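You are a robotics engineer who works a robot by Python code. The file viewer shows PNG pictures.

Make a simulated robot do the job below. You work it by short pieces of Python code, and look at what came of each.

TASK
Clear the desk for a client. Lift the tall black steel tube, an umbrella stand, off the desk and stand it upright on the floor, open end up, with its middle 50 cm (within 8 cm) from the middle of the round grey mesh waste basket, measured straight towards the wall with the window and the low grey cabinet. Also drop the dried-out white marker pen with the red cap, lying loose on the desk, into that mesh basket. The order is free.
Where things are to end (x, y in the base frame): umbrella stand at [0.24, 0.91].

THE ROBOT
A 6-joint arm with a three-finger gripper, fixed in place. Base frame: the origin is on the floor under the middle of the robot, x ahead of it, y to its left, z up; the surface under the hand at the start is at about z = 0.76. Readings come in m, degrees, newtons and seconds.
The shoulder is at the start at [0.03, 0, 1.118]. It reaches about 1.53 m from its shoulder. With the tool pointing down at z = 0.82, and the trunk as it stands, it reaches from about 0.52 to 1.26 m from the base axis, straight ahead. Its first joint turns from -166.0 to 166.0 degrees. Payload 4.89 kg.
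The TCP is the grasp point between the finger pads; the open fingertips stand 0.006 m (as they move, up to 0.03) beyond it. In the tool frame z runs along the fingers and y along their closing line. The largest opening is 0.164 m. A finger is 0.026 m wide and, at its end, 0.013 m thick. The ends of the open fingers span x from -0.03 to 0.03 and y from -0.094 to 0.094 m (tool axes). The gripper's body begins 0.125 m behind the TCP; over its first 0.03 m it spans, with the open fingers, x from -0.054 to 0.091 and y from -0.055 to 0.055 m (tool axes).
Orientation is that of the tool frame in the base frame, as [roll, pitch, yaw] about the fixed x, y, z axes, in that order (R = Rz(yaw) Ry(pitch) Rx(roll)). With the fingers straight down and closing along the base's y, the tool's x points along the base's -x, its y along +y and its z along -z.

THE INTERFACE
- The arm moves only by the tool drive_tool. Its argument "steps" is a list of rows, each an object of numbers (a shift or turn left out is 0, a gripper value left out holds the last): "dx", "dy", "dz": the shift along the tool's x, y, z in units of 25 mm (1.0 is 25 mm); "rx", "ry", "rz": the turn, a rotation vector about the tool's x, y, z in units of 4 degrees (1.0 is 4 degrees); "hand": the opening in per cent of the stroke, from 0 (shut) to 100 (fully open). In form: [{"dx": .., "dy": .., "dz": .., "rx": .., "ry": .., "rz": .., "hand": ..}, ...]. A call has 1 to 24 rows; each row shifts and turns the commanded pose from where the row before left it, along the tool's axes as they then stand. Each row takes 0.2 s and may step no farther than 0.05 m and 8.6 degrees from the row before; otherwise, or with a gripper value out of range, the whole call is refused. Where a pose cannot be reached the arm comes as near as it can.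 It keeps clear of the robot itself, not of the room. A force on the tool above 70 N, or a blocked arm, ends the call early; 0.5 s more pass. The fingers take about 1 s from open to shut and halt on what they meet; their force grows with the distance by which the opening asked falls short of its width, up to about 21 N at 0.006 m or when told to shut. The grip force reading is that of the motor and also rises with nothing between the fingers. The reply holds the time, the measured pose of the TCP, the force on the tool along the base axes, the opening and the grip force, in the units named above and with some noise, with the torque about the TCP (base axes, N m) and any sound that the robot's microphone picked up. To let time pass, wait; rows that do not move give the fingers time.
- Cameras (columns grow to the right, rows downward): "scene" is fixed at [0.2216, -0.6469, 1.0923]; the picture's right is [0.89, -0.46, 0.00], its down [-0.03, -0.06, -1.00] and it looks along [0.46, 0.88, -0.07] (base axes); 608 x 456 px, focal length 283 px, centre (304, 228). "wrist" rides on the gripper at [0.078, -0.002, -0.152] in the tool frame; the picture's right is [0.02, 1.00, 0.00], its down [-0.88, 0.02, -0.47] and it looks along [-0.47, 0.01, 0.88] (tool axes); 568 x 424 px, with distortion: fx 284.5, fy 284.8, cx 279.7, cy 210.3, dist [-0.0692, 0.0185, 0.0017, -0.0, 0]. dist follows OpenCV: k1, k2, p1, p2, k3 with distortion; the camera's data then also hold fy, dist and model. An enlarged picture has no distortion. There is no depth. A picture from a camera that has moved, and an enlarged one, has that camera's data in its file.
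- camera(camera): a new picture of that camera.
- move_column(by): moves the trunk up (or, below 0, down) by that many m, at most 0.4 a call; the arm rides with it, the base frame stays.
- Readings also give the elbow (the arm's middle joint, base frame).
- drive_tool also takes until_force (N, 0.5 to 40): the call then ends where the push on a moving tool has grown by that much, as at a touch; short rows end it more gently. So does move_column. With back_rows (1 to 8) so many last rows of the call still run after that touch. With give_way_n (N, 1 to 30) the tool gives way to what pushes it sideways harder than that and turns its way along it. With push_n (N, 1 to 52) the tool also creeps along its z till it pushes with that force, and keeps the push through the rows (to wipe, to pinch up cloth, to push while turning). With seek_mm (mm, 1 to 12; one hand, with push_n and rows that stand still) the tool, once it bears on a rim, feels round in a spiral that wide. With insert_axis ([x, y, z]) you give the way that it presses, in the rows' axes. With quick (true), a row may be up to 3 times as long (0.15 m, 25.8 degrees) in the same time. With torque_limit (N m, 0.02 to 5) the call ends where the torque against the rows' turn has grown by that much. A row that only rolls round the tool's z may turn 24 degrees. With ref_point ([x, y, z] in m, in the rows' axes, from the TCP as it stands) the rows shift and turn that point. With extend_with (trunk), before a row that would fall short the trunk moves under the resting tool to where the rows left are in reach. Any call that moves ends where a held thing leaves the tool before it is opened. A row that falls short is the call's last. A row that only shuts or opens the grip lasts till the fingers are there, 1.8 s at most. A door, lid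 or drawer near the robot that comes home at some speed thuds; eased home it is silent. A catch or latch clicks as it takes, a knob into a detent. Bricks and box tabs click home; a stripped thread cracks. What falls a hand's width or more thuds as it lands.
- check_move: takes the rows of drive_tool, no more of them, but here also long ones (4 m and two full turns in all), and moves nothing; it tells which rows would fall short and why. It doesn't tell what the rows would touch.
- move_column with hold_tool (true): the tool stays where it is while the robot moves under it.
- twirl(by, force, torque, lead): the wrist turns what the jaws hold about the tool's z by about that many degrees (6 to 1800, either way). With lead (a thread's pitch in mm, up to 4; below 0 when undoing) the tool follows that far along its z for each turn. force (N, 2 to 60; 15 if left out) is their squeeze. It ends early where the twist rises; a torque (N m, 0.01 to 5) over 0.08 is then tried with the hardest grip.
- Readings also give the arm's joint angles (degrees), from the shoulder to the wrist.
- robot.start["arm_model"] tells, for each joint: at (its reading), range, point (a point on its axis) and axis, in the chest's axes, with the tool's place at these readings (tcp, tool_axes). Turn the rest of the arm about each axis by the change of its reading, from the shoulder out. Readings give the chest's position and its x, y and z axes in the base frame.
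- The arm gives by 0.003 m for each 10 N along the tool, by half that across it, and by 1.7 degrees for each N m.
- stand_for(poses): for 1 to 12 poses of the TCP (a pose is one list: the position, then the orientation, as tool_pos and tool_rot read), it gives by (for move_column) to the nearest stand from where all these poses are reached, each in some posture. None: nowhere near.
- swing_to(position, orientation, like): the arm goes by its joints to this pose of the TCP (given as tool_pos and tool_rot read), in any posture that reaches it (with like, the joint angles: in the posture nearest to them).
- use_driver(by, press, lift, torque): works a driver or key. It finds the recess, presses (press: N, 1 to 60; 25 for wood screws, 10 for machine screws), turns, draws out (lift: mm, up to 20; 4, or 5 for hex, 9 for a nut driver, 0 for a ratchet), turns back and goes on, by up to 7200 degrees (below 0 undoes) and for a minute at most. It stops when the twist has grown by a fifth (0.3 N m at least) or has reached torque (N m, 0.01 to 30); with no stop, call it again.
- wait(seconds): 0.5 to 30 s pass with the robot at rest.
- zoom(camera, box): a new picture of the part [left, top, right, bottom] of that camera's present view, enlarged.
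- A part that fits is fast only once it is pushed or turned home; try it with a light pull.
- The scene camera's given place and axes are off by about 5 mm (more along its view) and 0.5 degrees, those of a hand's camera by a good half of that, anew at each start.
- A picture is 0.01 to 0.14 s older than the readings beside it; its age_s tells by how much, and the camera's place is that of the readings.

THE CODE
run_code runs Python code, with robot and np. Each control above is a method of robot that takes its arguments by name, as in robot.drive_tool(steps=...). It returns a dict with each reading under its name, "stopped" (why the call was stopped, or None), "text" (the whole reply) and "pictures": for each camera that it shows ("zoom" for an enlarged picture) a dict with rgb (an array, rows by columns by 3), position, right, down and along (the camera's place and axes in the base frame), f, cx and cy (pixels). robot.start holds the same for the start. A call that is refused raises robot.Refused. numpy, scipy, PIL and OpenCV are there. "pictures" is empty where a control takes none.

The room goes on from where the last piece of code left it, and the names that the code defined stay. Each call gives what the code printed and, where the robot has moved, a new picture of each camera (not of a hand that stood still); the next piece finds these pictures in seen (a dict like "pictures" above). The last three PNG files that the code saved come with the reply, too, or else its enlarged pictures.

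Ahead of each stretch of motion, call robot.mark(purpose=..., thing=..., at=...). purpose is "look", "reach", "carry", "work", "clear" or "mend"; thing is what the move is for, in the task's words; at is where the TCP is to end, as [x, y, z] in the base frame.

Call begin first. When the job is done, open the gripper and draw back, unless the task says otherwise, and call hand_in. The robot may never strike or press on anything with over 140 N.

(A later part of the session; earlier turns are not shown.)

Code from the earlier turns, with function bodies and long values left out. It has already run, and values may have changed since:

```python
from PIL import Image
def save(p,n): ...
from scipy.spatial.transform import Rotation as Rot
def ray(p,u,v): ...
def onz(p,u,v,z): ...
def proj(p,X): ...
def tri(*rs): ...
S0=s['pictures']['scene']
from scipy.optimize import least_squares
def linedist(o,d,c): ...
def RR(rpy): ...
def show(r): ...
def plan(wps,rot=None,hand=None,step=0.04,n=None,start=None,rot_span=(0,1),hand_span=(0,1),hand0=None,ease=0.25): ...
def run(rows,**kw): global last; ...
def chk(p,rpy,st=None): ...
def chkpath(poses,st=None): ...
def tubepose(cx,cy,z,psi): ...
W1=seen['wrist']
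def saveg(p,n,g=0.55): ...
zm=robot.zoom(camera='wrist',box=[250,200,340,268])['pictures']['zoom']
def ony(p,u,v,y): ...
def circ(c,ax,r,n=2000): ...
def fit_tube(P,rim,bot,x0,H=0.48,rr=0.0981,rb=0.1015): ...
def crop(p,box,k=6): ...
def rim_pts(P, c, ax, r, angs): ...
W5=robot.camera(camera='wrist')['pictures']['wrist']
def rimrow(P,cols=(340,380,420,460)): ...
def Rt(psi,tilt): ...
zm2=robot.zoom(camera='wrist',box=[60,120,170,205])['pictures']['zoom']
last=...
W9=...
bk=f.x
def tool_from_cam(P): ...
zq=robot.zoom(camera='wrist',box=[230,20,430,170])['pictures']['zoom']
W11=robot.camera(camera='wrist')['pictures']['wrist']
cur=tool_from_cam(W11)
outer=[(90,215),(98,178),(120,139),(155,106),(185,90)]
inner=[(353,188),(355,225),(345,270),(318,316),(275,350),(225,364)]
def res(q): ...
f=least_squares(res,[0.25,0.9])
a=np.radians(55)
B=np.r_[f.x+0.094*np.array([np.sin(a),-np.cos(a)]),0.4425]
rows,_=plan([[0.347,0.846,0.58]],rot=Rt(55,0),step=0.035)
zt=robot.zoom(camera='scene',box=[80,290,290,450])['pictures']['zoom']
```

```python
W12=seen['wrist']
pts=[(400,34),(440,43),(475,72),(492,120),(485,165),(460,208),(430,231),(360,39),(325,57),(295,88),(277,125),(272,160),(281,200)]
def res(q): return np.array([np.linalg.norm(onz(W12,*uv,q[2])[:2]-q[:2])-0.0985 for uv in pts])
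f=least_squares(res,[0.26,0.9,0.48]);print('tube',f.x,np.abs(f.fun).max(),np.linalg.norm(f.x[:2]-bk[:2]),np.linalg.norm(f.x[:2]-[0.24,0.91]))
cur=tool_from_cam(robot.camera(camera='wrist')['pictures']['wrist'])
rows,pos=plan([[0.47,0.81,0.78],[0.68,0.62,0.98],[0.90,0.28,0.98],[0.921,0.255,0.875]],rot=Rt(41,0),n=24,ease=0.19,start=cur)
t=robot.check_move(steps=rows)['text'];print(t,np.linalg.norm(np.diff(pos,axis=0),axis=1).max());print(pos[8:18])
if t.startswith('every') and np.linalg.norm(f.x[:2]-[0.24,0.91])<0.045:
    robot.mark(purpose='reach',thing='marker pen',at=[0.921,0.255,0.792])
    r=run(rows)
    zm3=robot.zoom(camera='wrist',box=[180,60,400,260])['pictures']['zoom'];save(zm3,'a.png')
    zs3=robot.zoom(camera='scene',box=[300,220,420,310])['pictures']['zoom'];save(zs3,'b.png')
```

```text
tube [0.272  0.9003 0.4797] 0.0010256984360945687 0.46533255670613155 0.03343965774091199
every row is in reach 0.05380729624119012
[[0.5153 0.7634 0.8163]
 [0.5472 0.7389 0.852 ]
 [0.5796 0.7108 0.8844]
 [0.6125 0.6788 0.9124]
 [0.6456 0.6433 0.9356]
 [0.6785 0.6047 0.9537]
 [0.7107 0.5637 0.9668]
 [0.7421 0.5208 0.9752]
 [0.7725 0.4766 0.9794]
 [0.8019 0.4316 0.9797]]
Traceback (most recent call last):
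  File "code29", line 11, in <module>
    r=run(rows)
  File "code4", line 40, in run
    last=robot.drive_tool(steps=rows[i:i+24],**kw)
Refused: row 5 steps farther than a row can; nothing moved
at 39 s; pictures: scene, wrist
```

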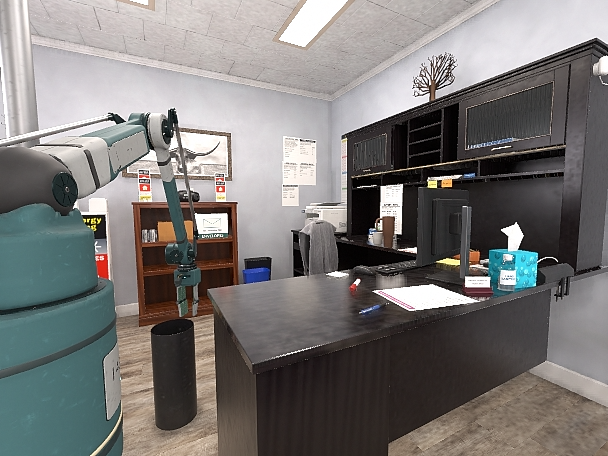

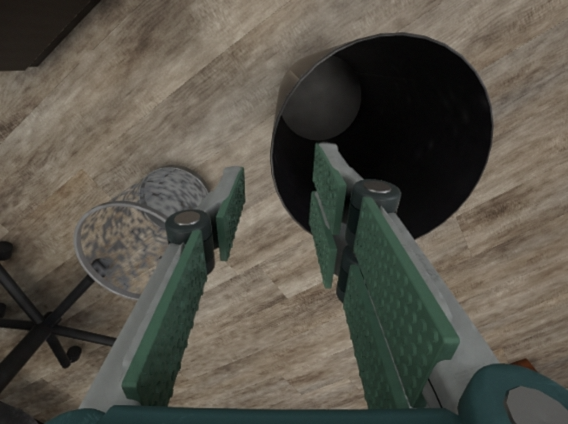

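```python
rows,pos=plan([[0.47,0.80,0.76],[0.66,0.62,0.93],[0.88,0.31,0.94],[0.921,0.255,0.885]],rot=Rt(41,0),n=24,ease=0.17,start=cur)
t=robot.check_move(steps=rows)['text'];mx=np.linalg.norm(np.diff(pos,axis=0),axis=1).max();print(t,mx);print(pos[10:17])
if t.startswith('every') and mx<0.05:
    robot.mark(purpose='reach',thing='marker pen',at=[0.921,0.255,0.792])
    r=run(rows)
    zm3=robot.zoom(camera='wrist',box=[180,60,400,260])['pictures']['zoom'];save(zm3,'a.png')
    zs3=robot.zoom(camera='scene',box=[300,220,420,310])['pictures']['zoom'];save(zs3,'b.png')
```

```text
every row is in reach 0.04931151433938444
[[0.5743 0.701  0.8531]
 [0.6048 0.6702 0.8766]
 [0.6354 0.6367 0.8959]
 [0.666  0.6011 0.911 ]
 [0.6962 0.5638 0.9221]
 [0.726  0.5252 0.9297]
 [0.7552 0.4857 0.934 ]]
{'stopped': None, 'time': 44.5, 'tool_pos': [0.9183, 0.2548, 0.8886], 'tool_rot': [-179.9, 0.1, -138.9], 'contact_force': [-0.2, -0.9, 0.3], 'moment': [-0.01, -0.01, -0.02], 'gripper_width': 0.0456, 'grip_force': 0.1, 'joint angles': [-16.0, 43.8, 0.0, 131.0, -0.1, 89.7, -25.1], 'elbow': [0.4258, 0.1123, 1.5439], 'chest position': [-0.0003, -0.0001, 1.1184]}
at 45 s; pictures: scene, wrist, a.png, b.png
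```

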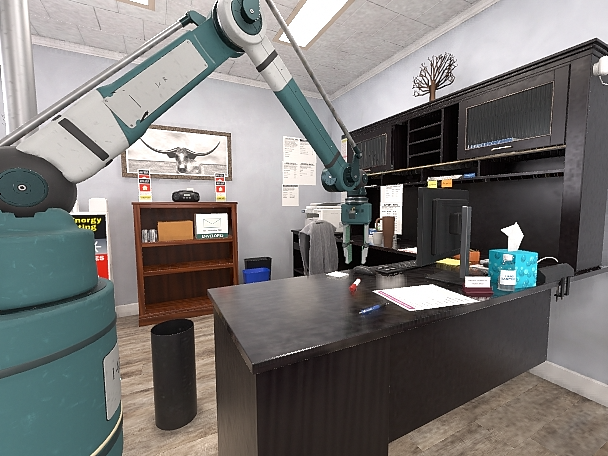

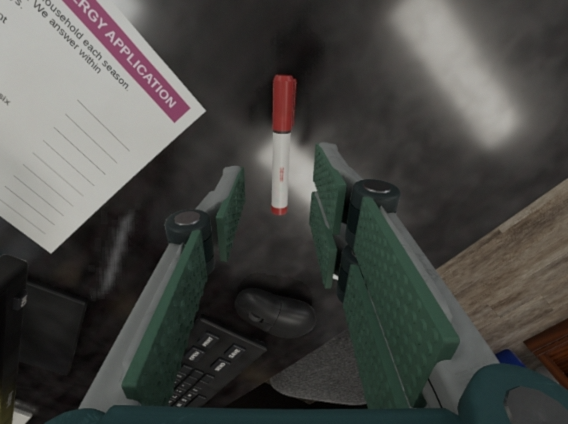

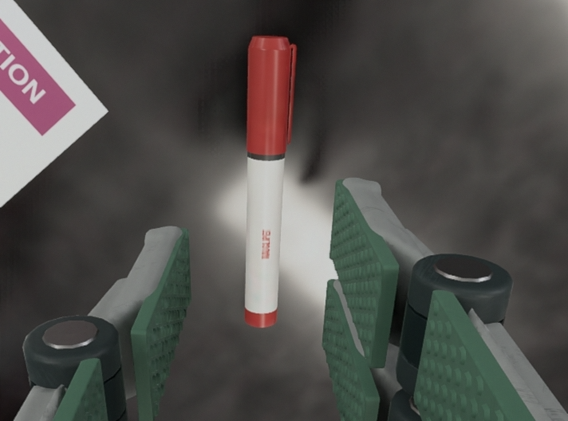

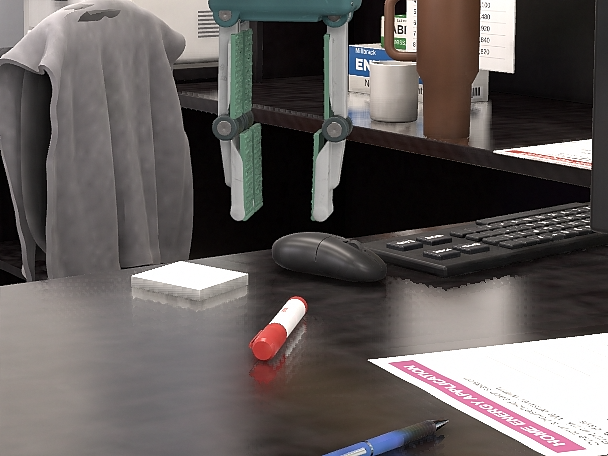

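```python
e1=onz(zm3,269,38,0.769);e2=onz(zm3,260,319,0.769);print(e1,e2,(e1+e2)/2,np.degrees(np.arctan2(*(e2-e1)[1::-1])))
print('cap end',onz(zm3,266,152,0.769),'dia',np.linalg.norm(onz(zm3,247,170,0.769)-onz(zm3,284,171,0.769)))
print(tri(ray(zm3,107,111),ray(zm,103,235)),tri(ray(zm3,107,111),ray(zm2,152,194)),tri(ray(zm3,107,111),ray(zm,103,235),ray(zm2,152,194)))
print(tri(ray(zm3,107,111),ray(zs3,369,360)))
Rn=RR(last['tool_rot']);tip=np.array(last['tool_pos'])+Rn.apply([0.013,-0.0228,0.029]);o,d=ray(zs3,313,221);print(tip,o+d*np.linalg.norm((tip-o)[:2])/np.linalg.norm(d[:2]))
```

```text
[0.8693 0.2133 0.769 ] [0.9713 0.3007 0.769 ] [0.9203 0.257  0.769 ] 40.63324447952829
cap end [0.905  0.2442 0.769 ] dia 0.017225816561275555
(array([0.9449, 0.1771, 0.7503]), [np.float64(0.0011954267940430356), np.float64(0.001195426794042996)]) (array([0.9414, 0.181 , 0.7685]), [np.float64(0.002187843793504209), np.float64(0.002187843793503933)]) (array([0.9426, 0.178 , 0.7612]), [np.float64(0.0015157489071294626), np.float64(0.004280389791208986), np.float64(0.004896466257027687)])
(array([0.9432, 0.1767, 0.7734]), [np.float64(0.005987206478773052), np.float64(0.0059872064787729615)])
[0.9236 0.2291 0.8596] [0.9322 0.2221 0.8742]
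at 45 s; pictures: none, as the robot has not moved
```

```python
cur=tool_from_cam(robot.camera(camera='wrist')['pictures']['wrist']);print(cur['tool_pos'])
G=[0.928,0.2635,0.7935]
robot.mark(purpose='reach',thing='marker pen',at=G)
rows,_=plan([G],rot=Rt(40.6,0),n=8,ease=0.45,start=cur)
r=run(rows)
if r['tool_pos'][2]<0.7955 and r['contact_force'][2]<3:
    r=run([{'hand':0}])
zs4=robot.zoom(camera='scene',box=[320,250,400,310])['pictures']['zoom'];save(zs4,'b.png')
```

```text
[0.9187 0.2538 0.8896]
{'stopped': None, 'time': 46.4, 'tool_pos': [0.9287, 0.2632, 0.7928], 'tool_rot': [-179.8, 0.2, -139.3], 'contact_force': [-0.9, 0.2, 0.4], 'moment': [0.01, 0.03, 0.03], 'gripper_width': 0.0456, 'grip_force': 0.2, 'joint angles': [-16.5, 51.1, 0.0, 137.0, -0.2, 89.7, -24.2], 'elbow': [0.4709, 0.134, 1.4901], 'chest position': [-0.0001, -0.0001, 1.1183]}
{'stopped': None, 'time': 47.6, 'tool_pos': [0.9284, 0.2631, 0.7932], 'tool_rot': [-179.9, 0.0, -139.3], 'contact_force': [-0.2, 0.0, -0.2], 'moment': [0.0, -0.01, -0.03], 'gripper_width': 0.0171, 'grip_force': 21.3, 'joint angles': [-16.4, 51.2, 0.0, 136.9, -0.1, 89.9, -24.3], 'elbow': [0.4709, 0.134, 1.4901], 'chest position': [-0.0002, -0.0001, 1.1184]}
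at 48 s; pictures: scene, wrist, b.png
```

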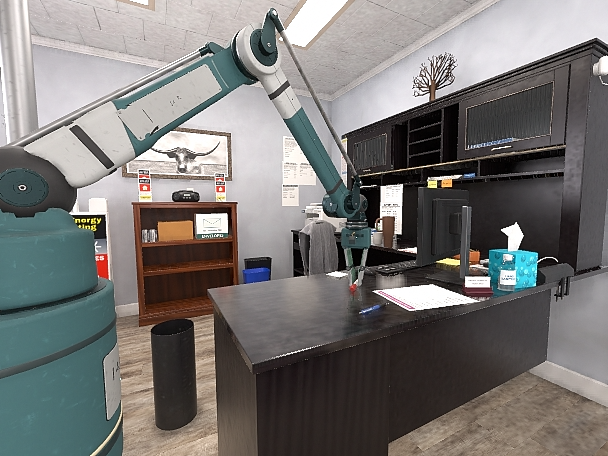

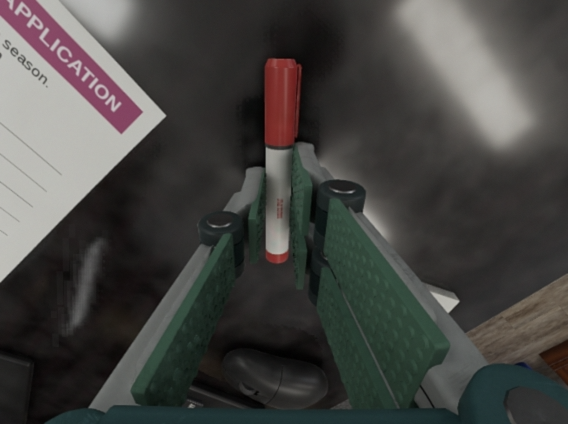

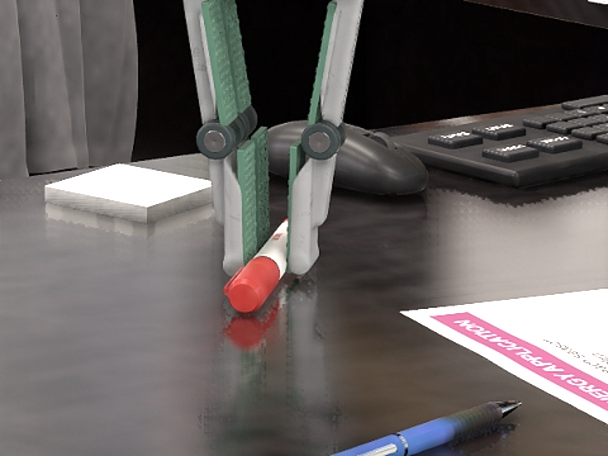

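```python
def Ro(psi,th): return Rot.from_euler('z',psi,degrees=True)*Rot.from_euler('y',-th,degrees=True)*RR([180,0,180])
print(Ro(52,22).apply([0,0,1]))
D=[0.738,0.905,0.53]
rows,pos=plan([[0.925,0.27,0.91],[0.80,0.62,0.91],[0.74,0.86,0.76],D],rot=Ro(52,22),n=24,ease=0.18,rot_span=(0.3,0.95))
t=robot.check_move(steps=rows)['text'];mx=np.linalg.norm(np.diff(pos,axis=0),axis=1).max();print(t,mx);print(pos[:18])
if t.startswith('every') and mx<0.05:
    robot.mark(purpose='carry',thing='marker pen',at=[0.738,0.905,0.38])
    r=run(rows)
```

```text
[ 0.2306  0.2952 -0.9272]
every row is in reach 0.04738292089613064
[[0.9284 0.2631 0.7932]
 [0.9282 0.2635 0.7988]
 [0.9271 0.2661 0.8152]
 [0.9237 0.2753 0.841 ]
 [0.9152 0.2983 0.8705]
 [0.9014 0.3365 0.8932]
 [0.8859 0.3797 0.905 ]
 [0.87   0.4241 0.9096]
 [0.8541 0.4687 0.9096]
 [0.8386 0.5134 0.9069]
 [0.8236 0.558  0.9013]
 [0.8094 0.6023 0.8922]
 [0.796  0.6459 0.8795]
 [0.7837 0.6884 0.8626]
 [0.7727 0.7293 0.8415]
 [0.7633 0.7674 0.815 ]
 [0.7556 0.8004 0.7819]
 [0.7496 0.828  0.7439]]
{'stopped': None, 'time': 52.9, 'tool_pos': [0.7372, 0.9069, 0.5312], 'tool_rot': [179.9, 22.0, -128.0], 'contact_force': [0.3, 0.4, 0.0], 'moment': [-0.02, 0.0, 0.04], 'gripper_width': 0.0171, 'grip_force': 20.2, 'joint angles': [-52.0, 79.8, 0.0, 139.6, 0.2, 68.0, -0.2], 'elbow': [0.3906, 0.4602, 1.2236], 'chest position': [-0.0002, -0.0002, 1.1184]}
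at 53 s; pictures: scene, wrist
```

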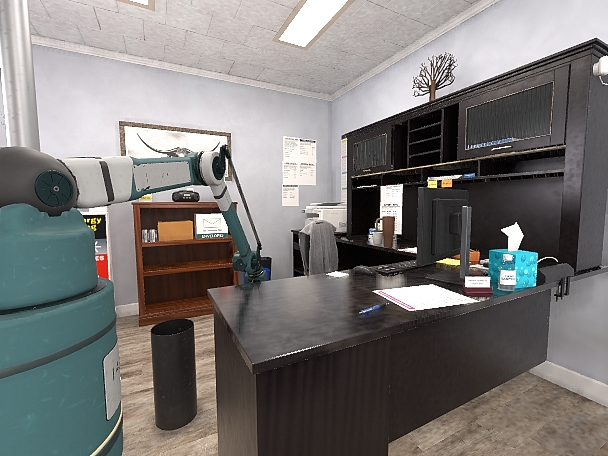

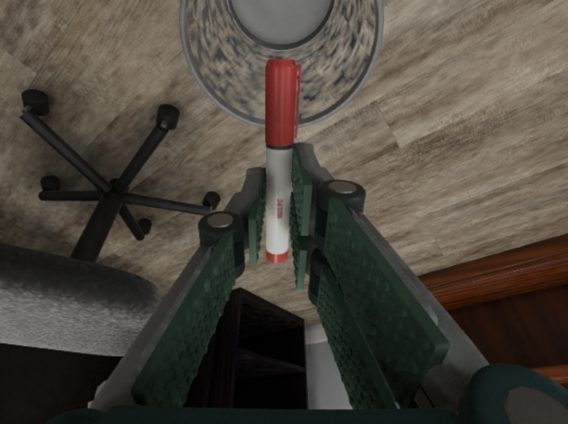

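```python
W13=seen['wrist']
pts=[(183,15),(187,55),(205,90),(240,115),(320,117),(355,90),(376,52),(381,10)]
def res(q): return np.array([np.linalg.norm(onz(W13,*uv,0.272)[:2]-q[:2])-q[2] for uv in pts])
f=least_squares(res,[0.74,0.9,0.116]);mk=np.array(last['tool_pos'])+RR(last['tool_rot']).apply([0.01,0,0.024]);print(f.x,np.abs(f.fun).max(),mk)
if np.linalg.norm(mk[:2]-f.x[:2])<0.02:
    robot.mark(purpose='carry',thing='marker pen',at=[0.737,0.907,0.381])
    last=robot.move_column(by=-0.15);show(last)
    if not last['stopped'] and np.linalg.norm(np.array(last['tool_pos'][:2])-f.x[:2])<0.025:
        robot.mark(purpose='clear',thing='marker pen',at=last['tool_pos'])
        r=run([{'hand':35}]);print(r['text'])
```

```text
[0.7371 0.905  0.1179] 0.0024168943025296846 [0.737  0.9067 0.5052]
{'stopped': None, 'time': 55.3, 'tool_pos': [0.7371, 0.9054, 0.3808], 'tool_rot': [180.0, 22.0, -128.0], 'contact_force': [-1.2, 0.6, 0.4], 'moment': [0.04, 0.01, -0.03], 'gripper_width': 0.0171, 'grip_force': 20.7, 'joint angles': [-52.0, 79.9, 0.0, 139.6, 0.2, 68.0, -0.2], 'elbow': [0.3895, 0.4599, 1.0757], 'chest position': [-0.0006, 0.0001, 0.9697]}
{'stopped': None, 'time': 56.4, 'tool_pos': [0.7372, 0.9053, 0.3804], 'tool_rot': [179.9, 22.1, -127.8], 'contact_force': [-0.8, 0.8, 0.7], 'moment': [0.03, 0.01, -0.02], 'gripper_width': 0.0574, 'grip_force': 0.2, 'joint angles': [-52.0, 80.0, 0.0, 139.6, 0.2, 67.9, -0.2], 'elbow': [0.3861, 0.4572, 1.0712], 'chest position': [-0.0006, 0.0001, 0.9696]}
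time: 56.4
tool_pos: [0.7372, 0.9053, 0.3804]
tool_rot: [179.9, 22.1, -127.8]
contact_force: [-0.8, 0.8, 0.7]
mean force: [0.13, 0.02, 0.05]
moment: [0.03, 0.01, -0.02]
gripper_width: 0.0574
grip_force: 0.2
joint angles: [-52.0, 80.0, 0.0, 139.6, 0.2, 67.9, -0.2]
elbow: [0.3861, 0.4572, 1.0712]
joints allow a turn about the tool's z of: [170.0, -170.0]
trunk travel left (down, up): [-0.015, 0.375]
chest position: [-0.0006, 0.0001, 0.9696]
chest axes: [[1.0, 0.0, 0.0], [0.0, 1.0, 0.0], [0.0, 0.0, 1.0]]
heard: thud
at 56 s; pictures: scene, wrist
```

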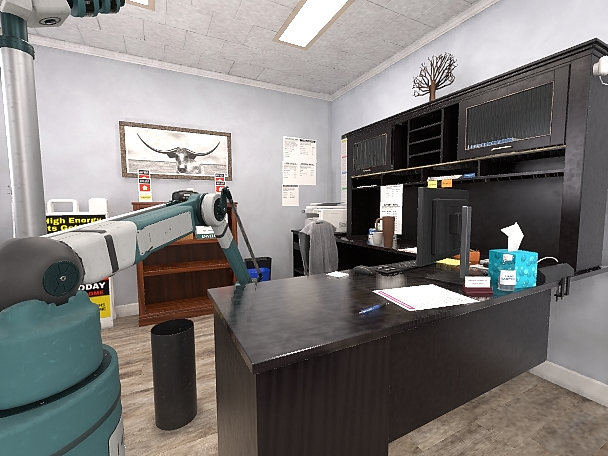

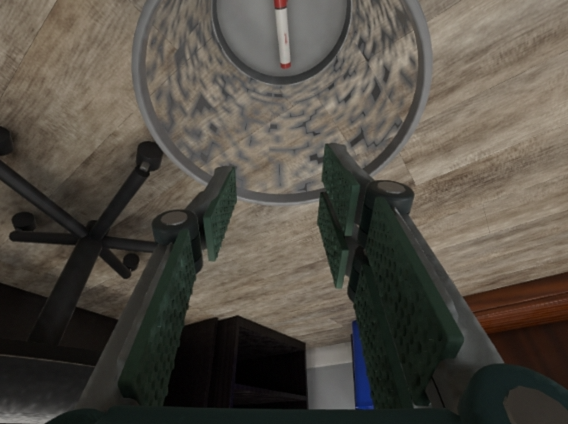

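```python
E=[0.67,0.82,0.66]
rows,pos=plan([E],rot=Ro(52,0),hand=100,step=0.045)
t=robot.check_move(steps=rows)['text'];print(t)
if t.startswith('every'):
    robot.mark(purpose='clear',thing='marker pen',at=E)
    r=run(rows)
    zz=robot.zoom(camera='wrist',box=[180,70,380,220])['pictures']['zoom'];save(zz,'a.png')
```

```text
every row is in reach
{'stopped': None, 'time': 58.7, 'tool_pos': [0.6711, 0.8213, 0.6617], 'tool_rot': [-180.0, 0.0, -128.2], 'contact_force': [-0.5, -0.8, -0.1], 'moment': [-0.02, 0.02, 0.0], 'gripper_width': 0.1637, 'grip_force': 0.0, 'joint angles': [-52.1, 57.9, 0.0, 126.7, 0.0, 90.0, 0.3], 'elbow': [0.3402, 0.396, 1.2855], 'chest position': [-0.0006, 0.0002, 0.9696]}
at 59 s; pictures: scene, wrist, a.png
```

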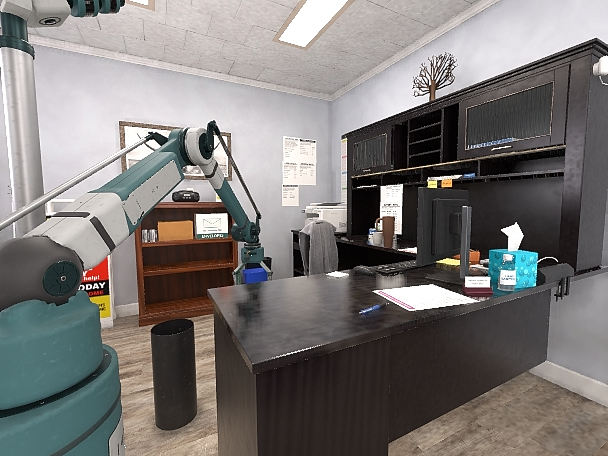

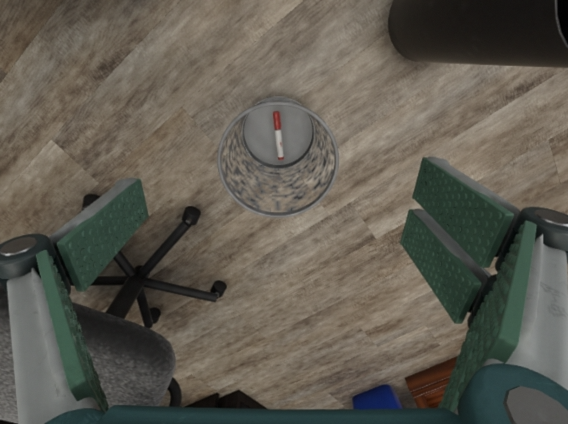

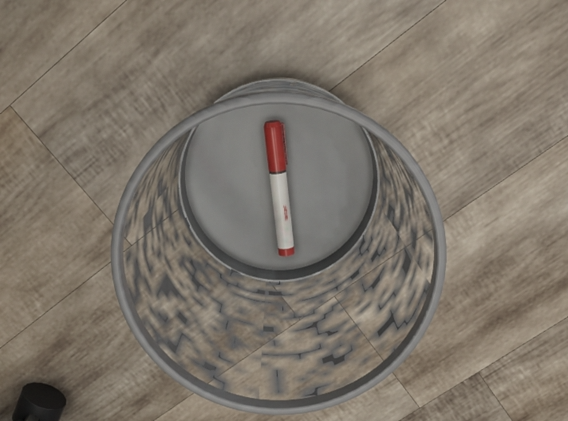

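Request:
hand_in()

```text
Handed in.
```

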